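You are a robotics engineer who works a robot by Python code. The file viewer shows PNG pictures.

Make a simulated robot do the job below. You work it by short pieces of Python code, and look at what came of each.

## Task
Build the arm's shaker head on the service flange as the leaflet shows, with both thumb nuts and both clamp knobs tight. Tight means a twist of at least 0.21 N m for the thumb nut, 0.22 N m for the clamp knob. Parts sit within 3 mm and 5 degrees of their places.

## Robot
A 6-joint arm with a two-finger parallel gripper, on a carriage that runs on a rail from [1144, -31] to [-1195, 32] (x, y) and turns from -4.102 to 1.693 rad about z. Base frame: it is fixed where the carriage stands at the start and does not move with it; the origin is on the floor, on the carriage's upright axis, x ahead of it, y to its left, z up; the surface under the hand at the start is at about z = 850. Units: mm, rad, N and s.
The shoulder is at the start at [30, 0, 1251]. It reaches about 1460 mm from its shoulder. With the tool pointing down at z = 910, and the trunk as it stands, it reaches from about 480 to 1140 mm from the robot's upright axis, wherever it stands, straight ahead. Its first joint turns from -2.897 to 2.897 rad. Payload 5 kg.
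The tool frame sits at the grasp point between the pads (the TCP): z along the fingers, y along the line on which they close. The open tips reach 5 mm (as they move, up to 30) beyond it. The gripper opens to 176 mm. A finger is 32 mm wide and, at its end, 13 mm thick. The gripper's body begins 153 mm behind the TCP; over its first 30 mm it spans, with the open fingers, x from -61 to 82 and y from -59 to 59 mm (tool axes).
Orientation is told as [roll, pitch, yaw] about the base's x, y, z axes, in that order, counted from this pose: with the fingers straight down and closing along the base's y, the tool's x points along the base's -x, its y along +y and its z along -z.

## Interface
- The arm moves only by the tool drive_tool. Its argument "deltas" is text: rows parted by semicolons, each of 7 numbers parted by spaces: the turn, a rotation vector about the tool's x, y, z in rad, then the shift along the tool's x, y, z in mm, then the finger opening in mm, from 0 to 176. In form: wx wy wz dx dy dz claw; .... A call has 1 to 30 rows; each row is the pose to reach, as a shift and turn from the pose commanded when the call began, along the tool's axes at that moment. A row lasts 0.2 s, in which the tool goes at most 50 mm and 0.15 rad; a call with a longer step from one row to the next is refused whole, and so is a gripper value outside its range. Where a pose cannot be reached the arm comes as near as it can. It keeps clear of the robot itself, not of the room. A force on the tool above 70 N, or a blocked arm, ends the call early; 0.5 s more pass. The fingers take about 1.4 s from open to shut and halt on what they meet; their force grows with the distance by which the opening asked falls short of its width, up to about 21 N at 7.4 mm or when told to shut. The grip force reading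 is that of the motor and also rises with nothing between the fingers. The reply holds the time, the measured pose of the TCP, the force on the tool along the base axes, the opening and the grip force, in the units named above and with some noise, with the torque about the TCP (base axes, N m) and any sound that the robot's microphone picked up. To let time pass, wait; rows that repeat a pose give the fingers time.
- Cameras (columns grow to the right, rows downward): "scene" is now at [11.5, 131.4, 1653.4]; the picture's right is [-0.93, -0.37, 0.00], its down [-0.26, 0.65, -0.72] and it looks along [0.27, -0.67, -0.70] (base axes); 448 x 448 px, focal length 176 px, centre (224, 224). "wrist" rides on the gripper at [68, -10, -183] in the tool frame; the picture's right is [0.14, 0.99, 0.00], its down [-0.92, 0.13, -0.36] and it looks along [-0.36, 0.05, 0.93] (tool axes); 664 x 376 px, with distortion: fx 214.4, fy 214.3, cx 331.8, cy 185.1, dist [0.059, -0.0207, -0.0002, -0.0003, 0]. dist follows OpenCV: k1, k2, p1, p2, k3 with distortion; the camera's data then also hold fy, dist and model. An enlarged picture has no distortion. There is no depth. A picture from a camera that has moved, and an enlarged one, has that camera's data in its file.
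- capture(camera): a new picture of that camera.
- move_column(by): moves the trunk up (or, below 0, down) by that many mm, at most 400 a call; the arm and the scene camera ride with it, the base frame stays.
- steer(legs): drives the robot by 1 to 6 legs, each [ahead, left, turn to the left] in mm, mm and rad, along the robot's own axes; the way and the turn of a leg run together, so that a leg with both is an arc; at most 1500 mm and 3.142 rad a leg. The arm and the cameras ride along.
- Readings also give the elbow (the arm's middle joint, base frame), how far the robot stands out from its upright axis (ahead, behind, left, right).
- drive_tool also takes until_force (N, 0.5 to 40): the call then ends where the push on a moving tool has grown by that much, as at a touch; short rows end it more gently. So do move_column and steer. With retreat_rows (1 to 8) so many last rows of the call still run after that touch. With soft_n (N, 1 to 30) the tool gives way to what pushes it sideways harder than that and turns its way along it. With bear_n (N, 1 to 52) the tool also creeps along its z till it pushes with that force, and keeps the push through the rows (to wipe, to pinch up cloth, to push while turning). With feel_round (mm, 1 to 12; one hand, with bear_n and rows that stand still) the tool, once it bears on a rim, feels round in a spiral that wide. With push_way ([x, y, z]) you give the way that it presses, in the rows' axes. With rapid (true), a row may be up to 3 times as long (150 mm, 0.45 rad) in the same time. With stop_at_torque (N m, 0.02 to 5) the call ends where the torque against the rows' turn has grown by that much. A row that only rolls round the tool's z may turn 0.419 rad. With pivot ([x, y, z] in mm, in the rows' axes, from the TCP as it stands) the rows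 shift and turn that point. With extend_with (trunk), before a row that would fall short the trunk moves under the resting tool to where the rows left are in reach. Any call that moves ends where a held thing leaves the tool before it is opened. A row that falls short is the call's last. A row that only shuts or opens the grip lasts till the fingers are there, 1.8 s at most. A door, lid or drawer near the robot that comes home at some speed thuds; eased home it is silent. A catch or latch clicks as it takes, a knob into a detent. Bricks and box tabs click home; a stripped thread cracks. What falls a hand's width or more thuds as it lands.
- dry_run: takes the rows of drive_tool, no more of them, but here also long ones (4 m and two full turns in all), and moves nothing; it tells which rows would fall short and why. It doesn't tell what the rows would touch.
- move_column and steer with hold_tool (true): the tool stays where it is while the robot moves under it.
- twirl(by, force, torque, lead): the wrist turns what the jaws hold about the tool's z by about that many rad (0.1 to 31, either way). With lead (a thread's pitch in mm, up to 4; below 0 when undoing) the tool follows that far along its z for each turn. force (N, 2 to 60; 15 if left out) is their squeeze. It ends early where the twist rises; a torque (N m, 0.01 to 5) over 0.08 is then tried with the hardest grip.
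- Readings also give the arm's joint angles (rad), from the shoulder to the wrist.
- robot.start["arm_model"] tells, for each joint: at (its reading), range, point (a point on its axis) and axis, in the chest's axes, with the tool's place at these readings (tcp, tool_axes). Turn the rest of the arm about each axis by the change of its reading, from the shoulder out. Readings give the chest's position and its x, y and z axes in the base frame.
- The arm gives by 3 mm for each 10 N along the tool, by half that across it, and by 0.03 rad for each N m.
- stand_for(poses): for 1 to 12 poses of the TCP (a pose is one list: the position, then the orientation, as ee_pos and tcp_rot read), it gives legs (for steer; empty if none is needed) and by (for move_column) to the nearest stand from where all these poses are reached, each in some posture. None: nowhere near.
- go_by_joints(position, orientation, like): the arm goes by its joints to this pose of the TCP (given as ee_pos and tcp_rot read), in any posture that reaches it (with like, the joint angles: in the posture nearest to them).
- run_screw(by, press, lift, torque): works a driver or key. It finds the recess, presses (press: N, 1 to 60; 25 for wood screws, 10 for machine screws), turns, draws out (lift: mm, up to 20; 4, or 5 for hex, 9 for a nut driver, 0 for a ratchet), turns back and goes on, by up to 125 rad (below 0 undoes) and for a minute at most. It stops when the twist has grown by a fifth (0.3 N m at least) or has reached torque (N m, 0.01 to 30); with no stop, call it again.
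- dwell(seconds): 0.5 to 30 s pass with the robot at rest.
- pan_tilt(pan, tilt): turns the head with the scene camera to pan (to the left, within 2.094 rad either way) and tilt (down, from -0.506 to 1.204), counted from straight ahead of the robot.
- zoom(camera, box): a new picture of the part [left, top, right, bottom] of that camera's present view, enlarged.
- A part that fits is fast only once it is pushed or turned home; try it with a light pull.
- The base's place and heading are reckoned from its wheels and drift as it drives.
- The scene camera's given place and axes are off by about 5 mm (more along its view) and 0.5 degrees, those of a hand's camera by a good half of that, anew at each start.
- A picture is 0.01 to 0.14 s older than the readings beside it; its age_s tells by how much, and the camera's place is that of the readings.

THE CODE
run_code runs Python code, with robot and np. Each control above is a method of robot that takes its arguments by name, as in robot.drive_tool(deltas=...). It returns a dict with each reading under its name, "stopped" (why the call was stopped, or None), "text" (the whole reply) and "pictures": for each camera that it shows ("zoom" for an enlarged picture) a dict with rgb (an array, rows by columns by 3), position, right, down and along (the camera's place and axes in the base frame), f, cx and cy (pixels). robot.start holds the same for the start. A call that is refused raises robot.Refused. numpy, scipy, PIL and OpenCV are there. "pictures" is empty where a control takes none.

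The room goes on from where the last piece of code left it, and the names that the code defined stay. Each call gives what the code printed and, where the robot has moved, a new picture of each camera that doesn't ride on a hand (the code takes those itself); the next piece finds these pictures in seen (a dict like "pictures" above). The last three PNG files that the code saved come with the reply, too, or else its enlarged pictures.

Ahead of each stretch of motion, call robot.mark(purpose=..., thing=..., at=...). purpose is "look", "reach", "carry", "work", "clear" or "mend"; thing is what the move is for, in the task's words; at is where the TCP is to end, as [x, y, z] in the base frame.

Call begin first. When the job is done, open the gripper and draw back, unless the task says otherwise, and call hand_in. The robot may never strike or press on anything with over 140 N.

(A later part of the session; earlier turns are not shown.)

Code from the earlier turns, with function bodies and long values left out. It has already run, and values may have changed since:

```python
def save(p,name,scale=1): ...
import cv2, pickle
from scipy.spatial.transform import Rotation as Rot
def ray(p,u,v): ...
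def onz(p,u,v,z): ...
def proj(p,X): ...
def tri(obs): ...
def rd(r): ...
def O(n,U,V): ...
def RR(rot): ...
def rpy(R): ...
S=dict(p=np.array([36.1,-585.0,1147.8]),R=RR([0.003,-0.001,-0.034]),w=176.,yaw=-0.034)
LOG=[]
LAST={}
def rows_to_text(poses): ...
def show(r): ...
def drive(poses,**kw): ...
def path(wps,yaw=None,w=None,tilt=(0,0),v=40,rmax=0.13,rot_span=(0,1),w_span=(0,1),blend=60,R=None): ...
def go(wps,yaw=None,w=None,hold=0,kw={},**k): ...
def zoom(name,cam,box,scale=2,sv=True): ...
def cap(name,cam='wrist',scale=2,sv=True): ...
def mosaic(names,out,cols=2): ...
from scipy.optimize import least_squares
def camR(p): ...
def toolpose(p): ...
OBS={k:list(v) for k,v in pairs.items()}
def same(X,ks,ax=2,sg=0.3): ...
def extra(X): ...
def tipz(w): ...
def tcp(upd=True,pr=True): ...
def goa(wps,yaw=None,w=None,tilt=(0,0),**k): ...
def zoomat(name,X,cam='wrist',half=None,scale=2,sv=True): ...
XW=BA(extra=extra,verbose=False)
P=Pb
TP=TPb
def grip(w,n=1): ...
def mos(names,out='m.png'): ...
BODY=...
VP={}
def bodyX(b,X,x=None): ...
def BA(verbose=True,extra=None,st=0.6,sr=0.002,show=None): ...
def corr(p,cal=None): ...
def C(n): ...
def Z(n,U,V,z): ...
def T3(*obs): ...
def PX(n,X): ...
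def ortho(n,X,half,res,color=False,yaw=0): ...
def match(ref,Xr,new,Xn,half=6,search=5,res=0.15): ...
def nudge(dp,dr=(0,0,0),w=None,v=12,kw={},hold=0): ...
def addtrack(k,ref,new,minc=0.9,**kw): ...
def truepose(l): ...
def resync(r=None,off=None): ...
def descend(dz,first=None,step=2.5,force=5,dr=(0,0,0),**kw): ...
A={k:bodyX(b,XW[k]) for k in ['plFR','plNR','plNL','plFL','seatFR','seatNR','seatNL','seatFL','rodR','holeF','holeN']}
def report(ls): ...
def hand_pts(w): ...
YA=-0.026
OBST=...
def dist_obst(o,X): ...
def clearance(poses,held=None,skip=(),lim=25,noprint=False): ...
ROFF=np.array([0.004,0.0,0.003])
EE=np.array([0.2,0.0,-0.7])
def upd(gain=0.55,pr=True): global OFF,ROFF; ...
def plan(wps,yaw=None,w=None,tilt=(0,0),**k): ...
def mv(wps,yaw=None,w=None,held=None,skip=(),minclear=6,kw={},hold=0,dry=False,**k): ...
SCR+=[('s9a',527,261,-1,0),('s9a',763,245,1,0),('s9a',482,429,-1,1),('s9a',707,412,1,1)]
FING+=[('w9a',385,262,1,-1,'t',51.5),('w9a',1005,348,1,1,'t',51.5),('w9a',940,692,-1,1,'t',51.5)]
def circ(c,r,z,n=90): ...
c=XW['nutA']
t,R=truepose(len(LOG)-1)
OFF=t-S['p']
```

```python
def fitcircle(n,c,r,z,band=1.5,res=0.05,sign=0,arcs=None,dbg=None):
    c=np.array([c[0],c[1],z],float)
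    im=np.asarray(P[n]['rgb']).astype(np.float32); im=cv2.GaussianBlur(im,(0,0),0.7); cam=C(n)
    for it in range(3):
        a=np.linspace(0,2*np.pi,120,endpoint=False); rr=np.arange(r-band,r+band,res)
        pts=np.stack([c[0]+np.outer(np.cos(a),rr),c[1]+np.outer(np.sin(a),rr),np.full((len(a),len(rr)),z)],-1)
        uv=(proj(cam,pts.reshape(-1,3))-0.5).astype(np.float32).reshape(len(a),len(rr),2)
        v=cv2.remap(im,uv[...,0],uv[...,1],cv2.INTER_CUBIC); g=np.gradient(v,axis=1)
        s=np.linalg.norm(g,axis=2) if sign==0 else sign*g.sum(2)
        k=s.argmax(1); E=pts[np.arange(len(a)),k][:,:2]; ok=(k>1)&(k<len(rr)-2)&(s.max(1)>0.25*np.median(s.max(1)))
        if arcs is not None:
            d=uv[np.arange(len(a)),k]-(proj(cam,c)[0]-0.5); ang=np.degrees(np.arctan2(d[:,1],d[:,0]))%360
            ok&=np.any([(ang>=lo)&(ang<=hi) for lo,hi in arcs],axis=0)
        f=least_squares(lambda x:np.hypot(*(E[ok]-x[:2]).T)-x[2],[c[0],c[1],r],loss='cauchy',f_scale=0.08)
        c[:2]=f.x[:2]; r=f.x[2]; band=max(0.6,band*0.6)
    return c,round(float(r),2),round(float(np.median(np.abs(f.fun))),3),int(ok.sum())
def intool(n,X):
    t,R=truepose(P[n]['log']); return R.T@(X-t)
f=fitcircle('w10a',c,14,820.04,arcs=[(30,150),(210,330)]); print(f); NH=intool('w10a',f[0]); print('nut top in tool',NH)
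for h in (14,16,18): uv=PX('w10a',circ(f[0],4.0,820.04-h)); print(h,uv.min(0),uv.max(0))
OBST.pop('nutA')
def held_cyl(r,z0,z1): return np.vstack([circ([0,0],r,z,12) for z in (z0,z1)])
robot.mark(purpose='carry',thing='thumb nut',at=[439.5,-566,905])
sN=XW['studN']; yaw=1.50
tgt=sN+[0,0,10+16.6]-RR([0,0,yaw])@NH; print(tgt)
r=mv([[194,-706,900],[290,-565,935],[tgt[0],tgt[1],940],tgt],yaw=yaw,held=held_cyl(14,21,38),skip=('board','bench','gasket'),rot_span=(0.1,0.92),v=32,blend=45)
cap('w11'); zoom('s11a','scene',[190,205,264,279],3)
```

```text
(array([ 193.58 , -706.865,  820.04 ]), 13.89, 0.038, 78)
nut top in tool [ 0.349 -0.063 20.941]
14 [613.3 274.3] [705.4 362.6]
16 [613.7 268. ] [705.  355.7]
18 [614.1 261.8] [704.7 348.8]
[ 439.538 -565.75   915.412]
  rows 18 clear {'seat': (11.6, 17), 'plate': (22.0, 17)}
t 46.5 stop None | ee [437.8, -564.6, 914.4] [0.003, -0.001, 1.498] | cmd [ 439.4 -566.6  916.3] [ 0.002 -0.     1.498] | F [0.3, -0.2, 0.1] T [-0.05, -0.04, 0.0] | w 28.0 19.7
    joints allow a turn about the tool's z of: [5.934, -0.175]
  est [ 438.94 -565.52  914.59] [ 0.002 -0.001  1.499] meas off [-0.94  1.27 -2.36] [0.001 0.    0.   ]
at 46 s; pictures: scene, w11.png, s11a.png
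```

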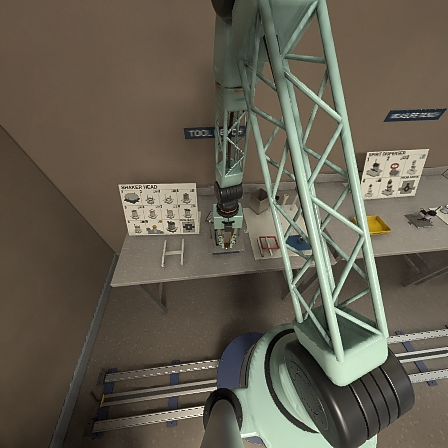

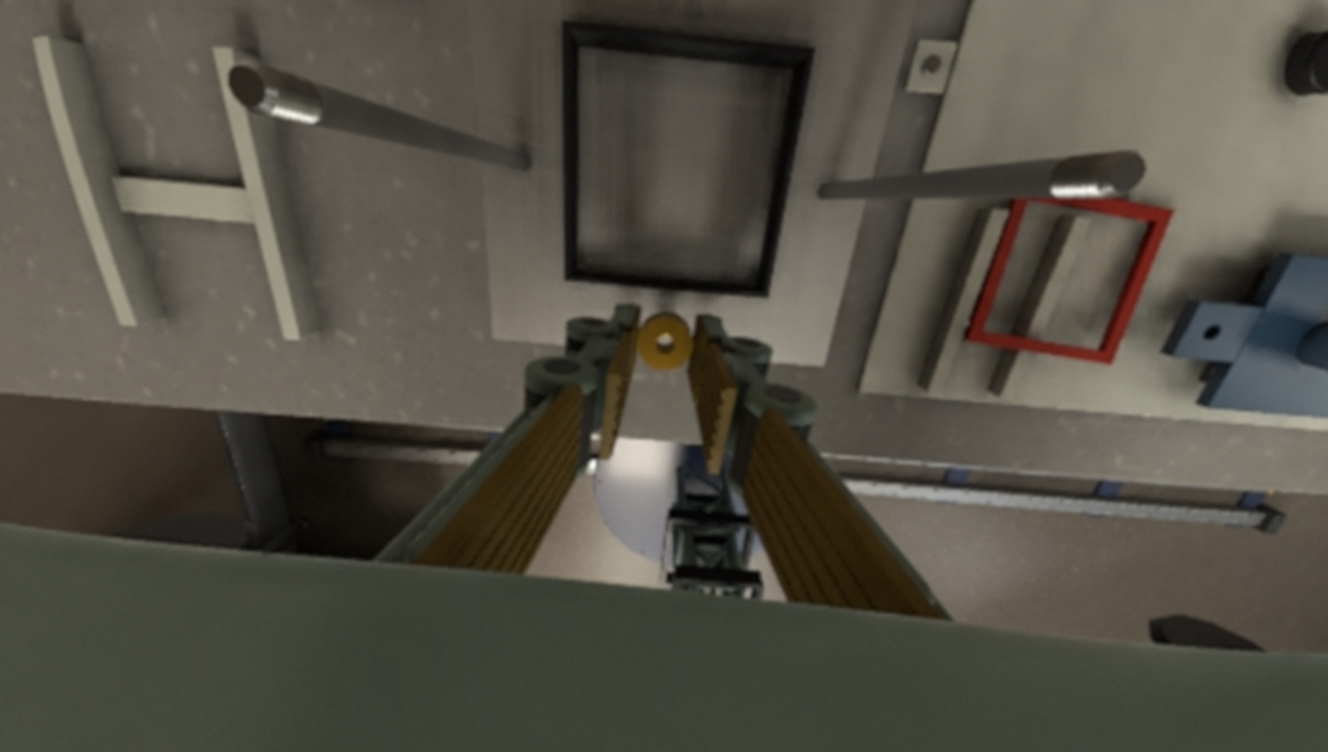

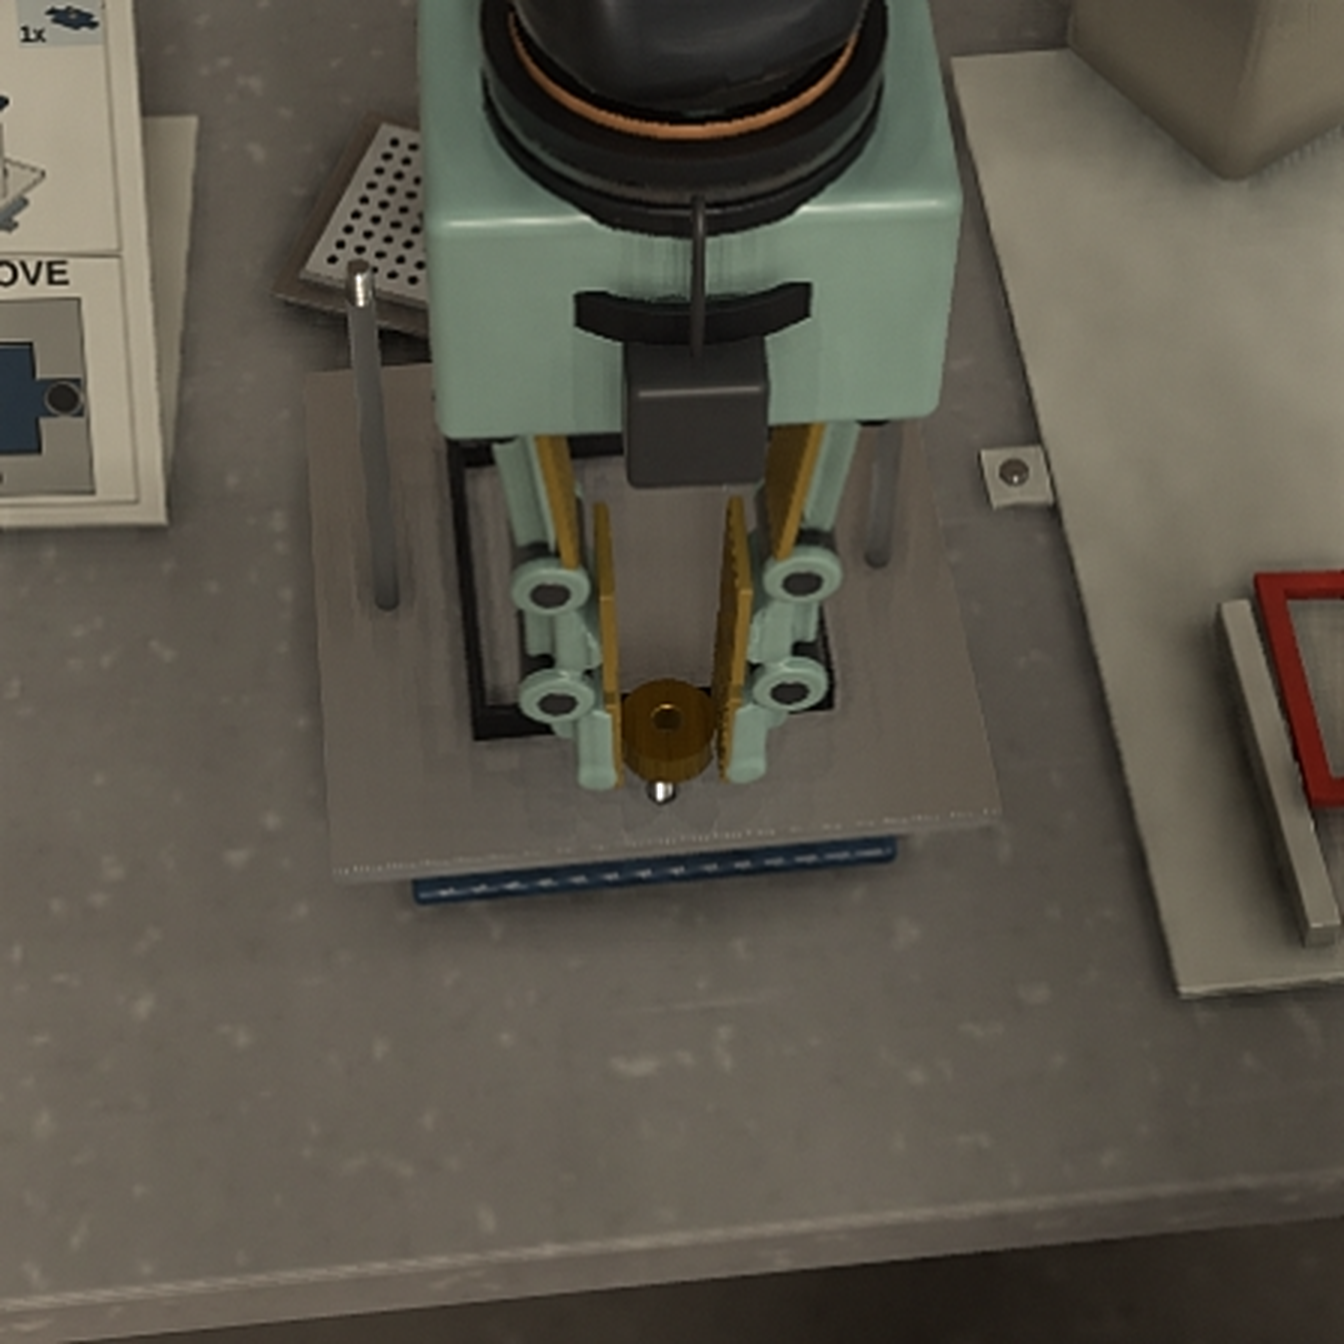

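```python
zoom('w11a','wrist',[268,122,398,196]); zoom('w11b','wrist',[272,0,422,85]); zoom('w11c','wrist',[90,15,200,77]); zoom('w11d','wrist',[495,55,605,117]); zoom('w11e','wrist',[400,10,510,72])
for k in ['w11a','w11b','w11c']: save(P[k],k+'.png',2)
for n in ['w11a','w11b','w11c','w11d','w11e']:
    for k in A:
        uv=PX(n,A[k])[0]
        if 0<uv[0]<1328 and 0<uv[1]<754: print(n,k,uv)
print(PX('w11e',XW['screwL']))
```

```text
w11a seatNR [1192.   281.2]
w11a seatNL [157.2 190.3]
w11a holeN [660.2 406.1]
w11b seatFR [1200.7  225. ]
w11b seatFL [101.3 108.4]
w11c rodL [491.1 363.9]
w11d rodR [825.8 396.9]
w11e seatFR [107.4 174.8]
[[799.1 286.3]]
at 46 s; pictures: w11a.png, w11b.png, w11c.png
```

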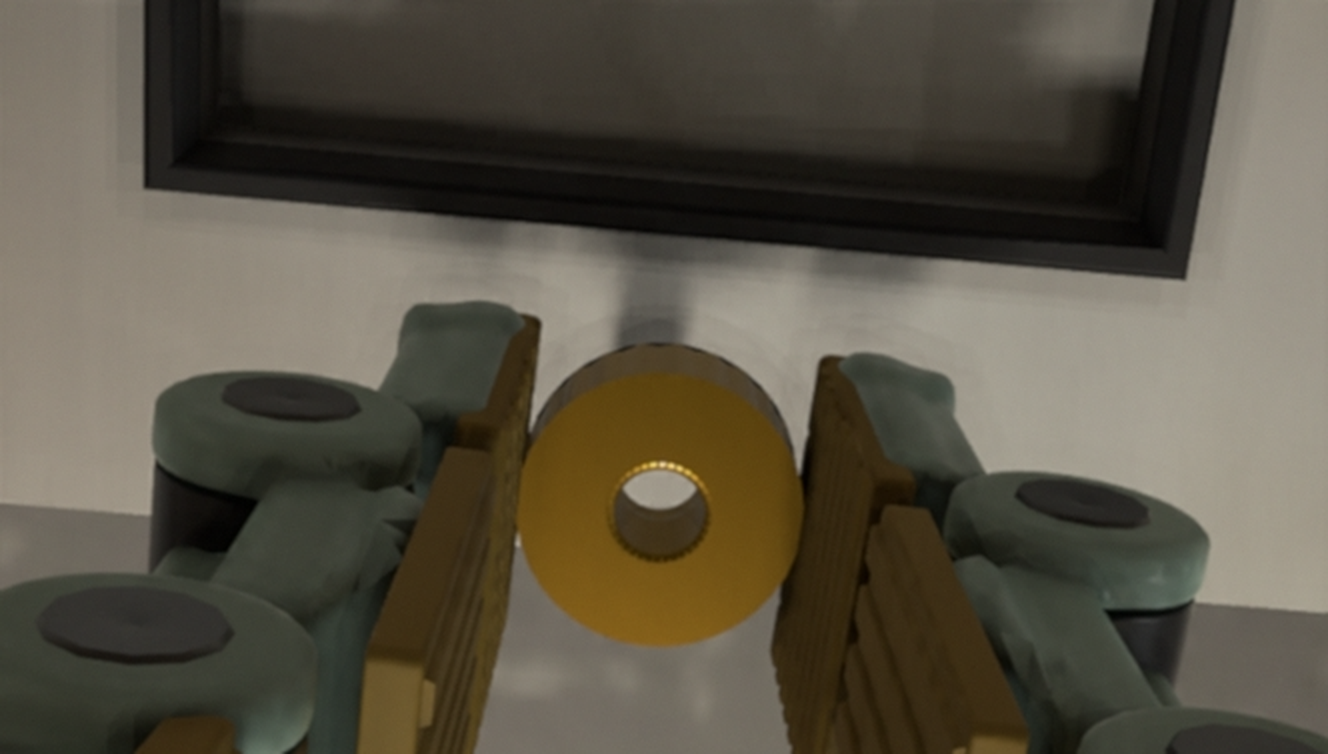

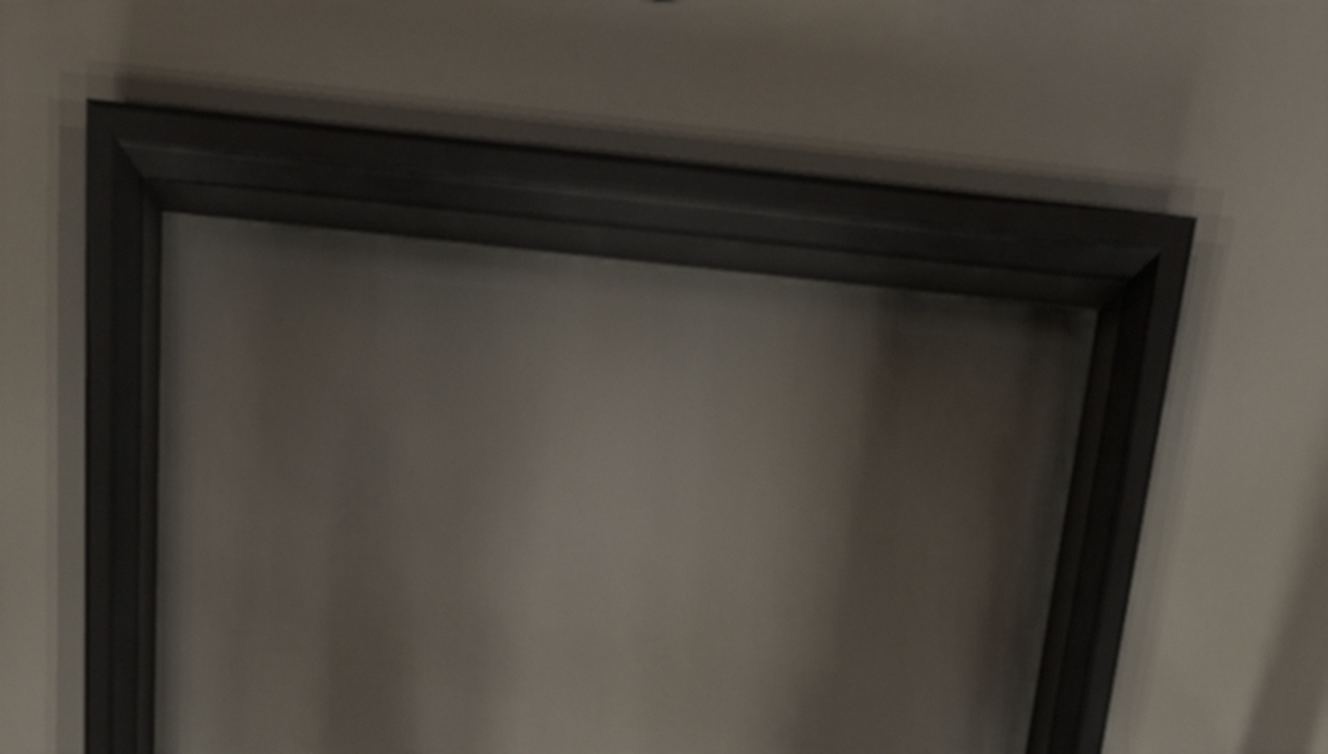

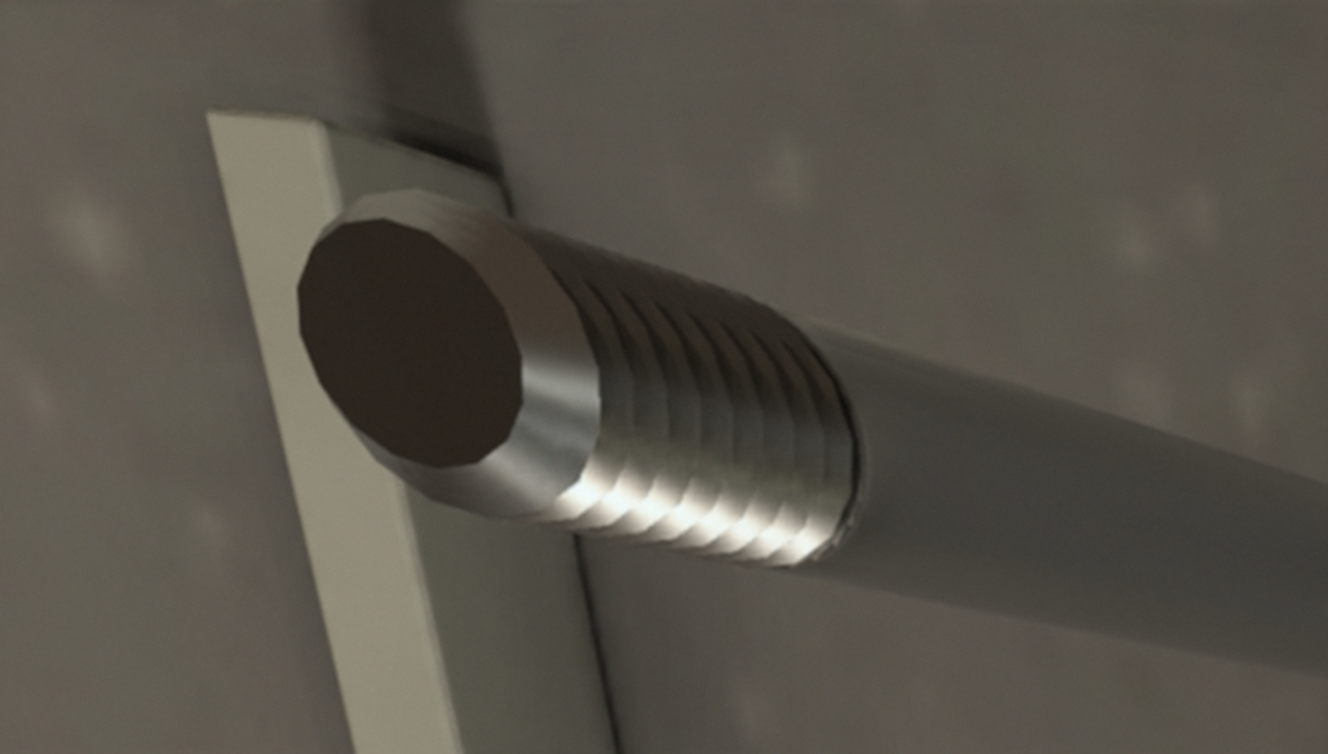

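View /workdir/runs/start0/w11d.png

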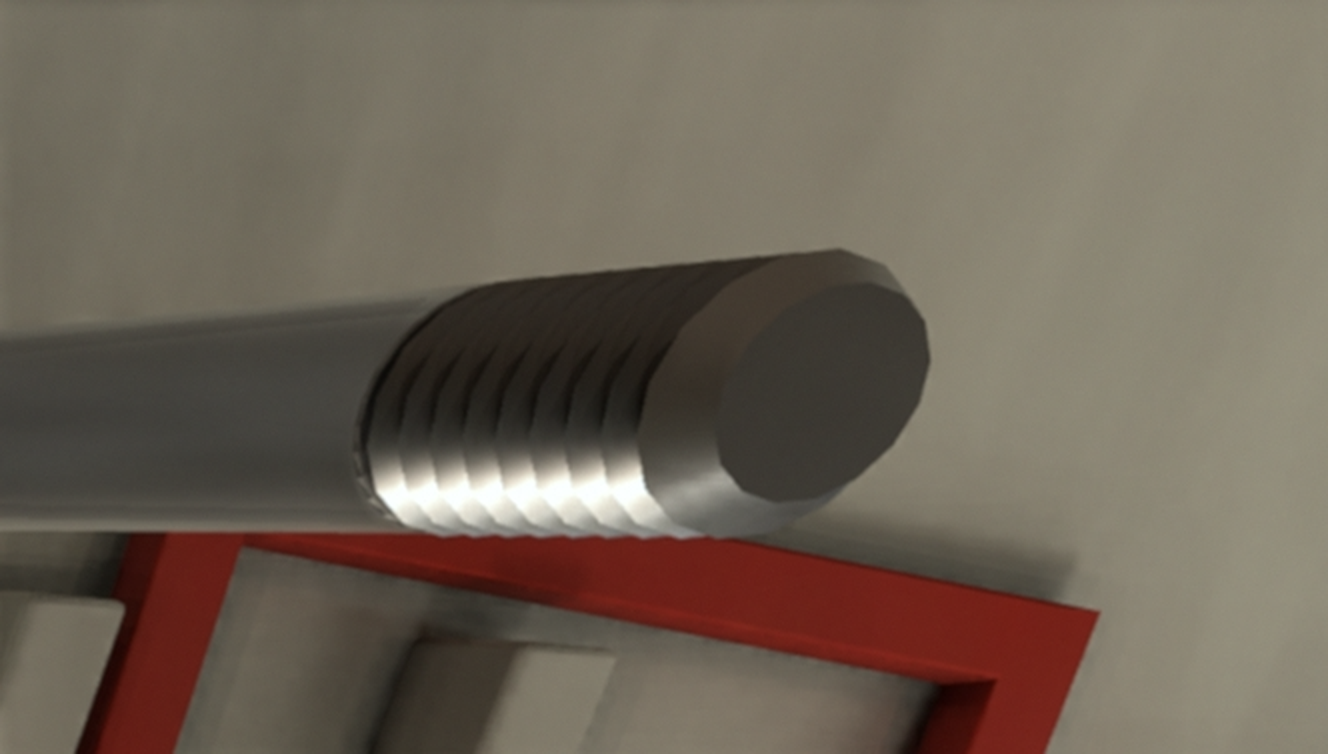

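```python
XW['rodL']=XW['rodR']+[152.3,-4,0]
OBS['rodL']=[('s1b',86,413),('s3a',333,753),('s4a',215,541)]
BODY['pl8']['obs']+=[('seatNL','w11a',144,188),('seatNR','w11a',1186,280),('seatFL','w11b',87,99),('seatFR','w11b',1196,218),('rodL','w11c',410,342),('rodR','w11d',823,391),('rodL','s8a',449,432)]
print(addtrack('screwL','w5d','w11e',half=4))
BA(extra=extra,verbose=False,show=['studN','studF'])
report([len(LOG)-1])
def updA():
    b=BODY['pl8']
    for k in ['plFR','plNR','plNL','plFL','seatFR','seatNR','seatNL','seatFL','rodR','rodL','holeF','holeN']: A[k]=bodyX(b,XW[k])
updA(); print(A['rodL'],A['rodR'])
t,R=truepose(len(LOG)-1); print(t,rpy(R))
nt=t+R@NH; f=fitcircle('w11a',nt,14,nt[2],arcs=[(30,150),(210,330)]); print(f, intool('w11a',f[0]), 'offset',f[0]-XW['studN'])
print('scene check',PX('s11a',f[0]),T3(('w11a',660,511),('s11a',667,716)))
# pitch
rr=A['rodR']; cam=C('w11d'); dv=(cam['position']-rr)[:2]; dv/=np.linalg.norm(dv)
for dz in (0,1,2,4,6,8,10,12,14): print(dz,PX('w11d',rr+np.r_[4*dv,-dz]))
```

```text
(array([ 0.136, -0.734,  0.   ]), 0.9358928203582764)
wrist [-0.991 -0.433  1.681] [-0.489  1.626  2.168] scene [3.431 3.987 1.794] [  2.32    2.624 -10.446] 
fing [  15.744    0.172   30.913   59.786 -225.163 -166.245] {51.5: np.float64(29.8), 136: np.float64(18.8), 176: np.float64(4.9)} cost 67.6 213
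 view 1 [-0.5  1.9 -0.1] [-0.33 -0.   -0.61]
 view 2 [ 0.4 -1.9  0.3] [ 0.38 -0.19  0.17]
 view 4 [-0.6 -0.7  1.5] [1.09 0.21 0.55]
 view 5 [-0.4 -0.8 -2.3] [-0.49 -0.16  0.84]
 view 6 [-0.6 -0.5 -0.9] [ 0.23 -0.01 -0.72]
 view 8 [ 0.7 -2.2  0.1] [ 0.79  0.33 -0.65]
 view 9 [ 2.9  3.2 -0.3] [-0.19 -0.24  0.17]
 view 12 [ 0.1 -1.7  0.8] [-0.94  0.67 -0.5 ]
studF [ 435.78 -718.49  867.98] [0.4 0.3 1. ]
studN [ 439.76 -566.19  867.84] [0.3 0.3 1. ]
[('f-1-1t136', 'w2b', array([ 0.3, -4.1]))]
12 true-cmd [-1.43  1.21 -2.64] [ 1.4 -1.6  1. ] true-cam [-0.94  0.67 -0.5 ] true-ee [ 0.15 -0.79 -0.77]
[ 512.87  -643.855 1009.256] [ 360.989 -640.242 1008.868]
[ 437.954 -565.391  913.633] [ 0.001 -0.002  1.499]
(array([ 437.963, -565.585,  892.691]), 13.91, 0.054, 77) [ 0.23  -0.039 20.941] offset [-1.792  0.608 24.85 ]
scene check [[667.2 719.1]] (array([ 437.976, -566.065,  893.558]), [0.03, 0.03])
0 [[685.9 397.2]]
1 [[655.  398.6]]
2 [[624.9 400. ]]
4 [[566.6 402.6]]
6 [[510.9 405.1]]
8 [[457.6 407.5]]
10 [[406.5 409.8]]
12 [[357.6 412. ]]
14 [[310.6 414.1]]
at 46 s; pictures: none, as the robot has not moved
```

```python
def setoff(l=None):
    global OFF,ROFF
    t,R=truepose(len(LOG)-1 if l is None else l); OFF=t-S['p']; ROFF=Rot.from_matrix(R@S['R'].T).as_rotvec()
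setoff()
def descend(dz,first=None,step=1.5,force=3,dr=(0,0,0),**kw):
    p0=S['p'].copy(); R=Rot.from_rotvec(dr).as_matrix()@S['R']; poses=[]
    base=p0+(np.array(first,float) if first is not None else 0)
    if first is not None: poses+=[(base,R,S['w'])]
    n=int(np.ceil(abs(dz)/step))
    poses+=[(base+[0,0,-dz*(i+1)/n],R,S['w']) for i in range(n)]
    r=drive(poses,until_force=force,**kw); S['yaw']+=dr[2]
    if r['stopped']:
        est=resync(r); S['p'][2]=est[2]-OFF[2]-0.3*max(0,r['contact_force'][2]); LOG[-1]['p']=S['p'].copy()
    upd(0.4)
    return r
def show(r):
    st=r.get('stopped'); st=st[:70] if st else st
    print('t',r.get('clock'),'stop',st,'| ee',r.get('ee_pos'),r.get('tcp_rot'),'| F',r.get('contact_force'),'T',r.get('torque'),'| w',r.get('gripper_width'),r.get('grasp_force'))
    known=('clock','ee_pos','tcp_rot','contact_force','torque','gripper_width','grasp_force','joint angles','elbow','trunk travel','robot x','stands out','chest','head pan','joints allow','stopped in row')
    ex=[l for l in r['text'].split('\n') if not l.startswith(known)]
    if ex: print('   ',' / '.join(ex))
r=descend(9,first=[1.75,-0.45,-4],step=1.0,force=3)
zoom('w12a','wrist',[268,122,398,196]); zoom('s12a','scene',[205,222,249,266],3)
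```

```text
t 48.7 stop stopped in row 9: the force on the tool changed by as much as was aske | ee [439.6, -566.9, 905.2] [0.003, -0.001, 1.498] | F [-1.4, -0.2, 0.5] T [-0.02, 0.08, 0.0] | w 28.0 20.2
  est [ 439.94 -566.36  904.41] [ 0.002 -0.001  1.499] meas off [-0.83 -0.08 -2.49] [0.001 0.001 0.001]
at 49 s; pictures: scene, w12a.png, s12a.png
```

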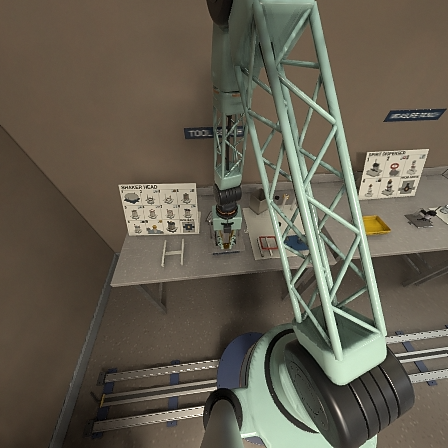

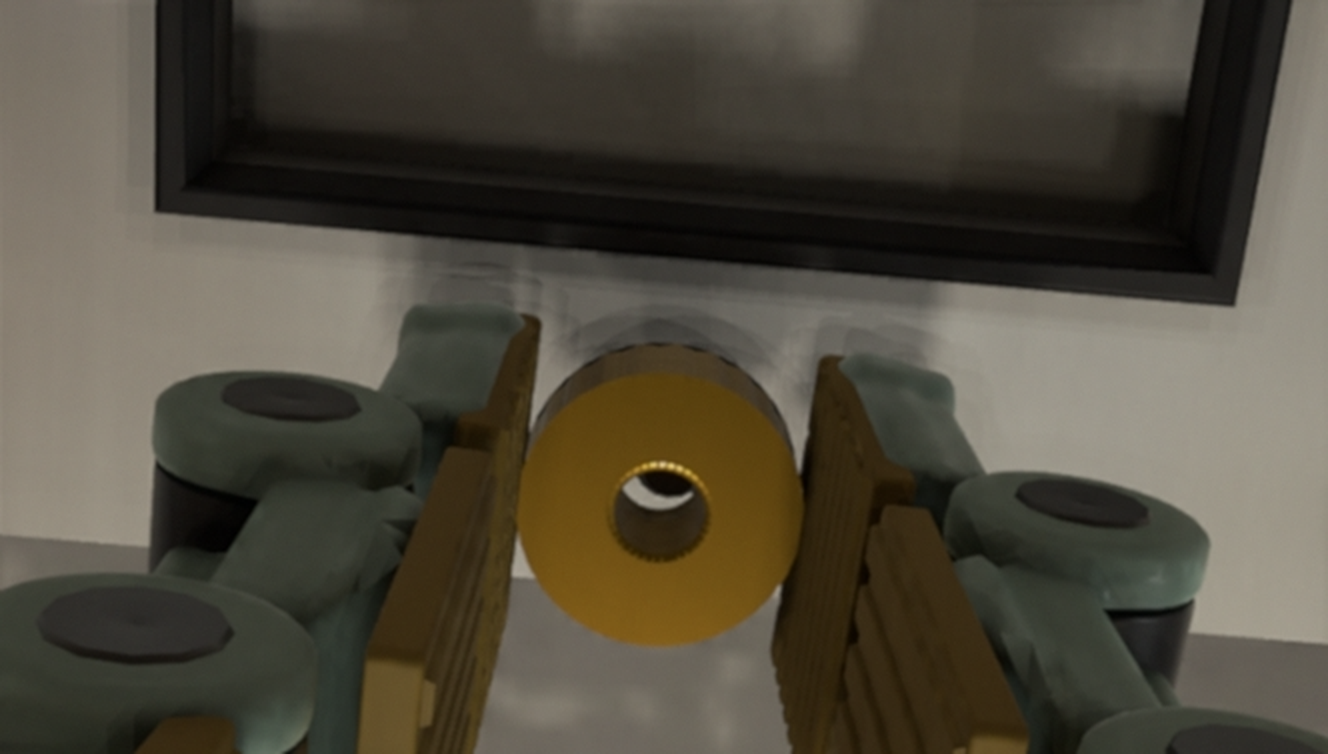

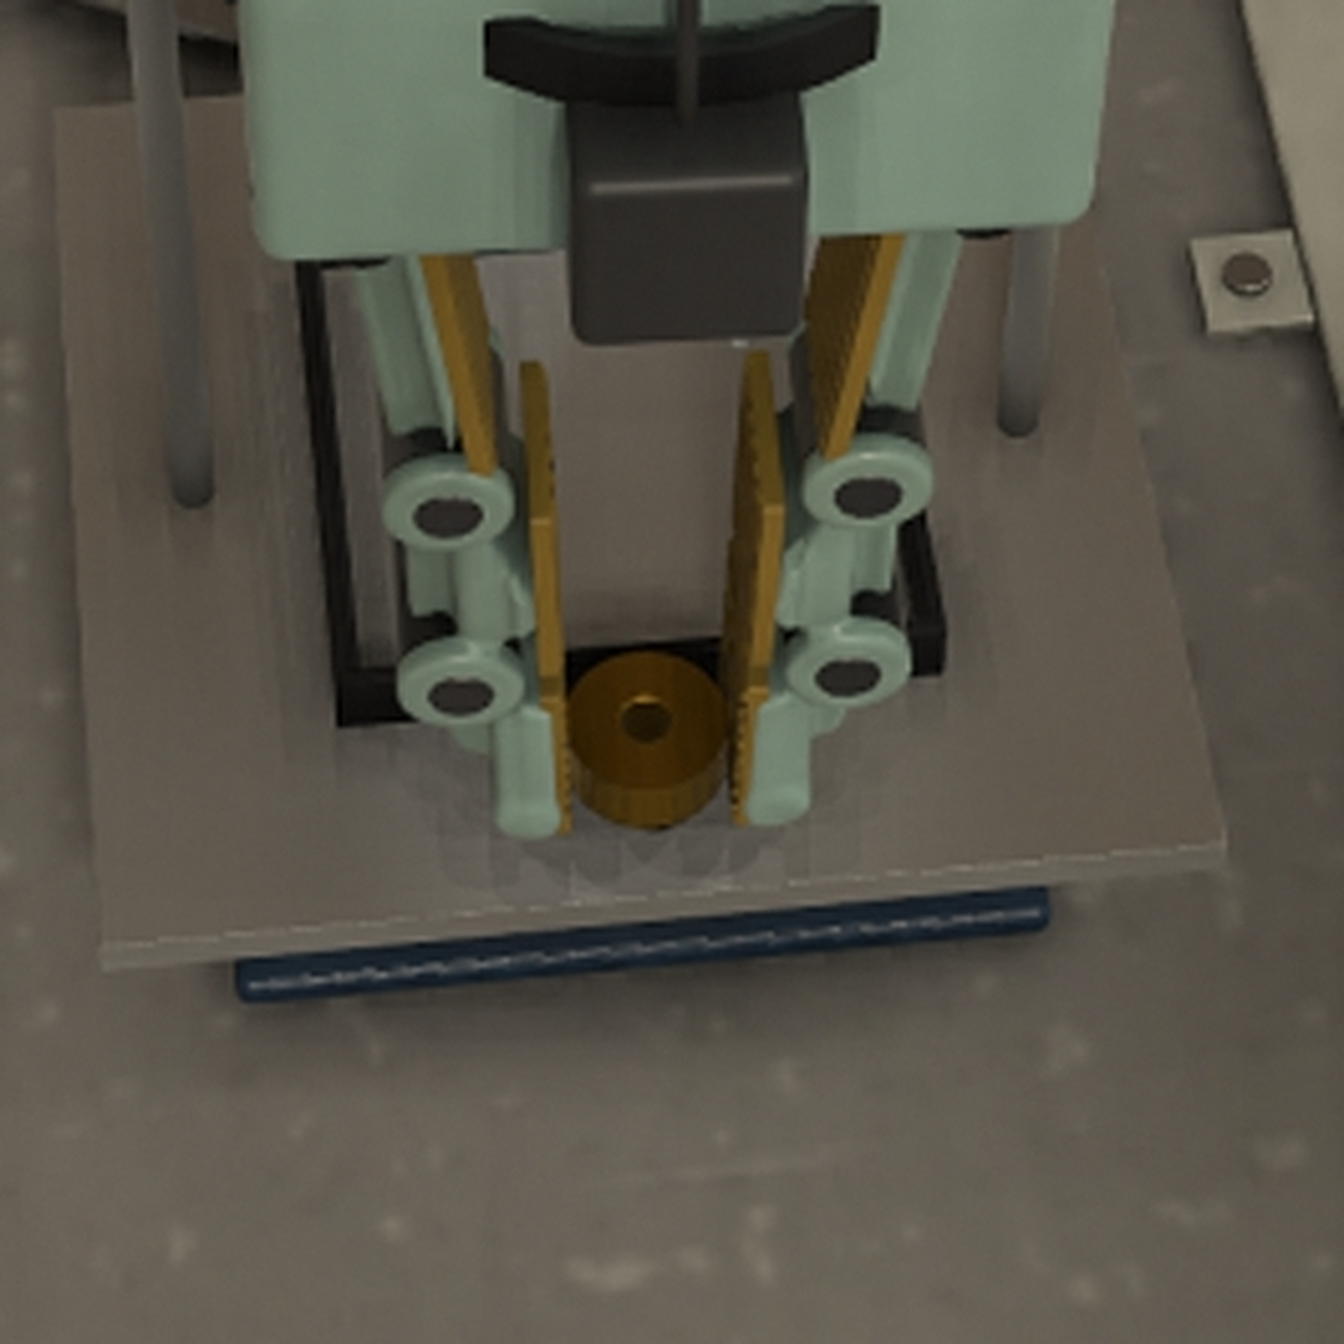

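```python
def locate(obs,st=0.7,sr=0.002,pr=True):
    """obs: (X, picture, U, V); refines the hand's pose of that view"""
    l=P[obs[0][1]]['log']; v0=VP.get(l,np.zeros(6)).copy()
    def res(v):
        VP[l]=v; out=[]
        for X,n,U,V in obs: out+=list((proj(C(n),X)[0]*P[n]['scale']-[U,V])/1.5)
        return np.r_[out,(v-v0)/[sr,sr,sr,st,st,st]]
    s=least_squares(res,v0,x_scale=[1e-3]*3+[1]*3); VP[l]=s.x
    t,R=truepose(l)
    if l==len(LOG)-1: setoff()
    if pr: print('located',t.round(2),rpy(R).round(4),'moved',(s.x-v0)[3:].round(2),'res',(s.fun[:-6]*1.5).round(1))
    return t,R
t,R=locate([(A['seatNL'],'w12a',155,211),(A['seatNR'],'w12a',1236,306)])
NH=np.array([0.23,-0.04,20.94])
nt=t+R@NH; print(nt,nt-XW['studN'],PX('w12a',XW['studN']),PX('w12a',nt-[0,0,16.6]))
```

```text
located [ 441.04 -565.81  904.33] [ 0.002 -0.001  1.499] moved [ 1.09  0.55 -0.07] res [-0.1  0.1 -0.4  0.1]
[ 441.023 -566.006  883.394] [ 1.268  0.186 15.553] [[671.5 465.4]] [[659.1 463.4]]
at 49 s; pictures: none, as the robot has not moved
```

```python
r=nudge([-1.0,-0.1,-1.0],hold=2); upd(0.4)
zoom('w13a','wrist',[268,122,398,196]); zoom('w13b','wrist',[312,160,352,183])
```

```text
t 49.4 stop None | ee [440.2, -565.3, 904.7] [0.003, 0.001, 1.498] | F [-0.1, -0.7, -1.6] T [0.03, 0.01, 0.0] | w 28.0 20.3
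    mean force: [-0.8, -1.12, 0.1]
  est [ 439.81 -565.72  903.4 ] [ 0.002 -0.     1.499] meas off [-0.67  1.7  -2.49] [-0.001  0.     0.001]
at 49 s; pictures: scene, w13a.png, w13b.png
```

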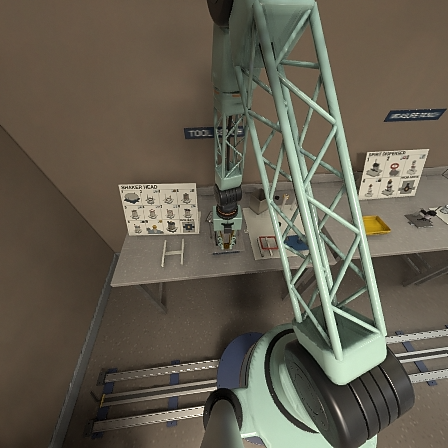

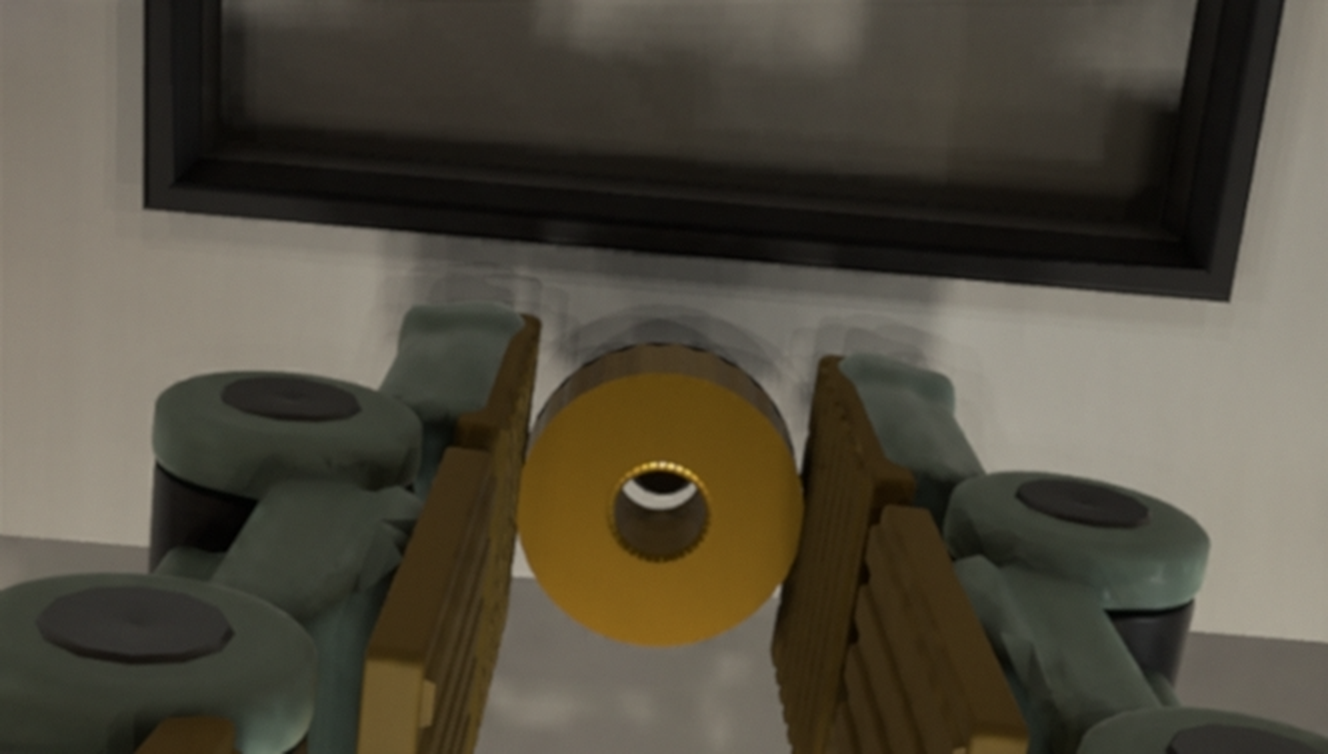

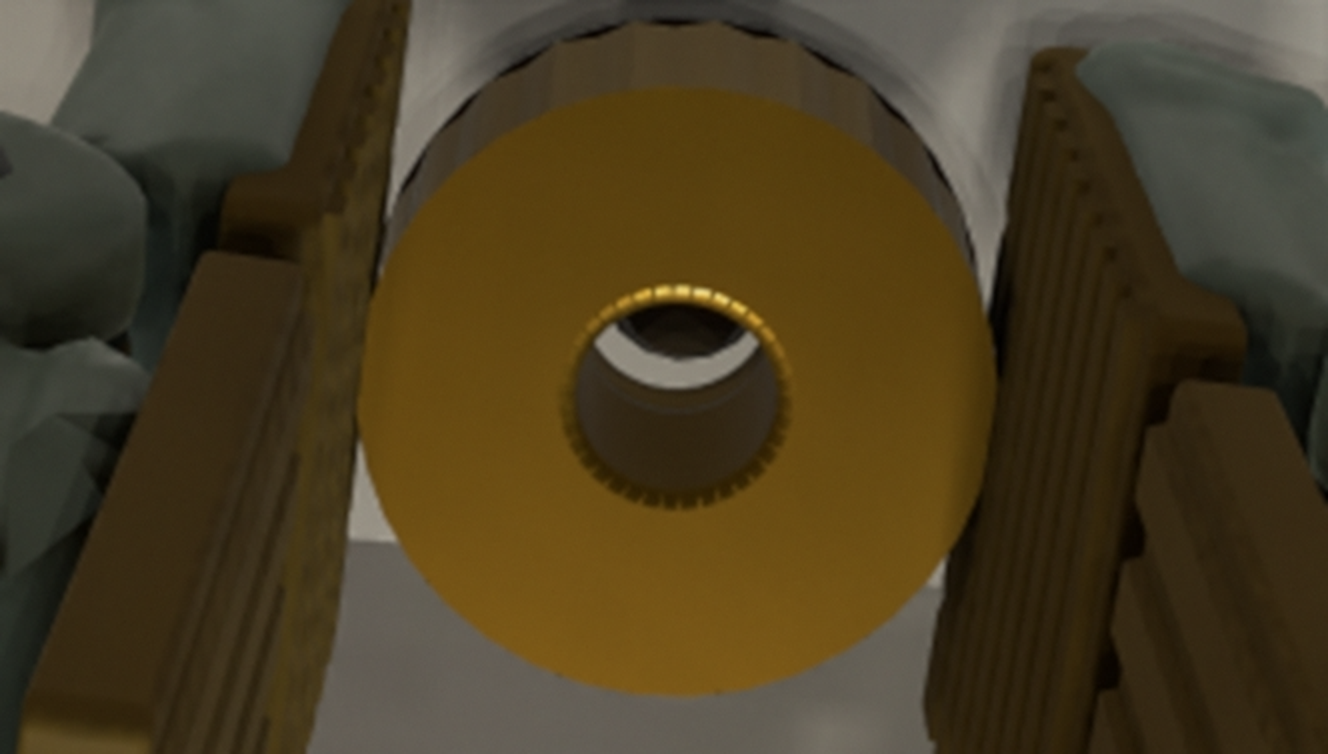

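```python
t,R=locate([(A['seatNL'],'w13a',144,208),(A['seatNR'],'w13a',1229,301)])
nt=t+R@NH; print(nt,nt-XW['studN'])
robot.mark(purpose='work',thing='thumb nut',at=[439.8,-566.2,901])
r=descend(2.5,step=0.5,force=3)
print(S['p'],OFF)
```

```text
located [ 440.16 -565.29  903.62] [ 0.002 -0.     1.498] moved [0.36 0.44 0.22] res [-0.2 -0.5 -0.   0.7]
[ 440.136 -565.514  882.68 ] [ 0.381  0.679 14.838]
t 50.7 stop None | ee [438.6, -565.0, 900.9] [0.003, -0.001, 1.498] | F [0.8, 0.0, -0.2] T [0.01, -0.04, 0.01] | w 28.0 19.4
  est [ 439.95 -565.25  900.7 ] [ 0.002 -0.001  1.498] meas off [-0.49  1.95 -3.43] [ 0.001 -0.001  0.001]
[ 440.134 -567.15   903.489] [-0.18   1.899 -2.794]
at 51 s; pictures: scene
```

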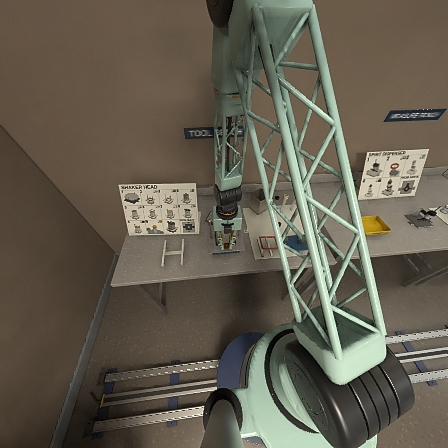

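```python
zoom('w14a','wrist',[268,122,398,196]); zoom('w14b','wrist',[312,160,352,183]); zoom('s14a','scene',[205,222,249,266],3)
```

```text
at 51 s; pictures: w14a.png, w14b.png, s14a.png
```

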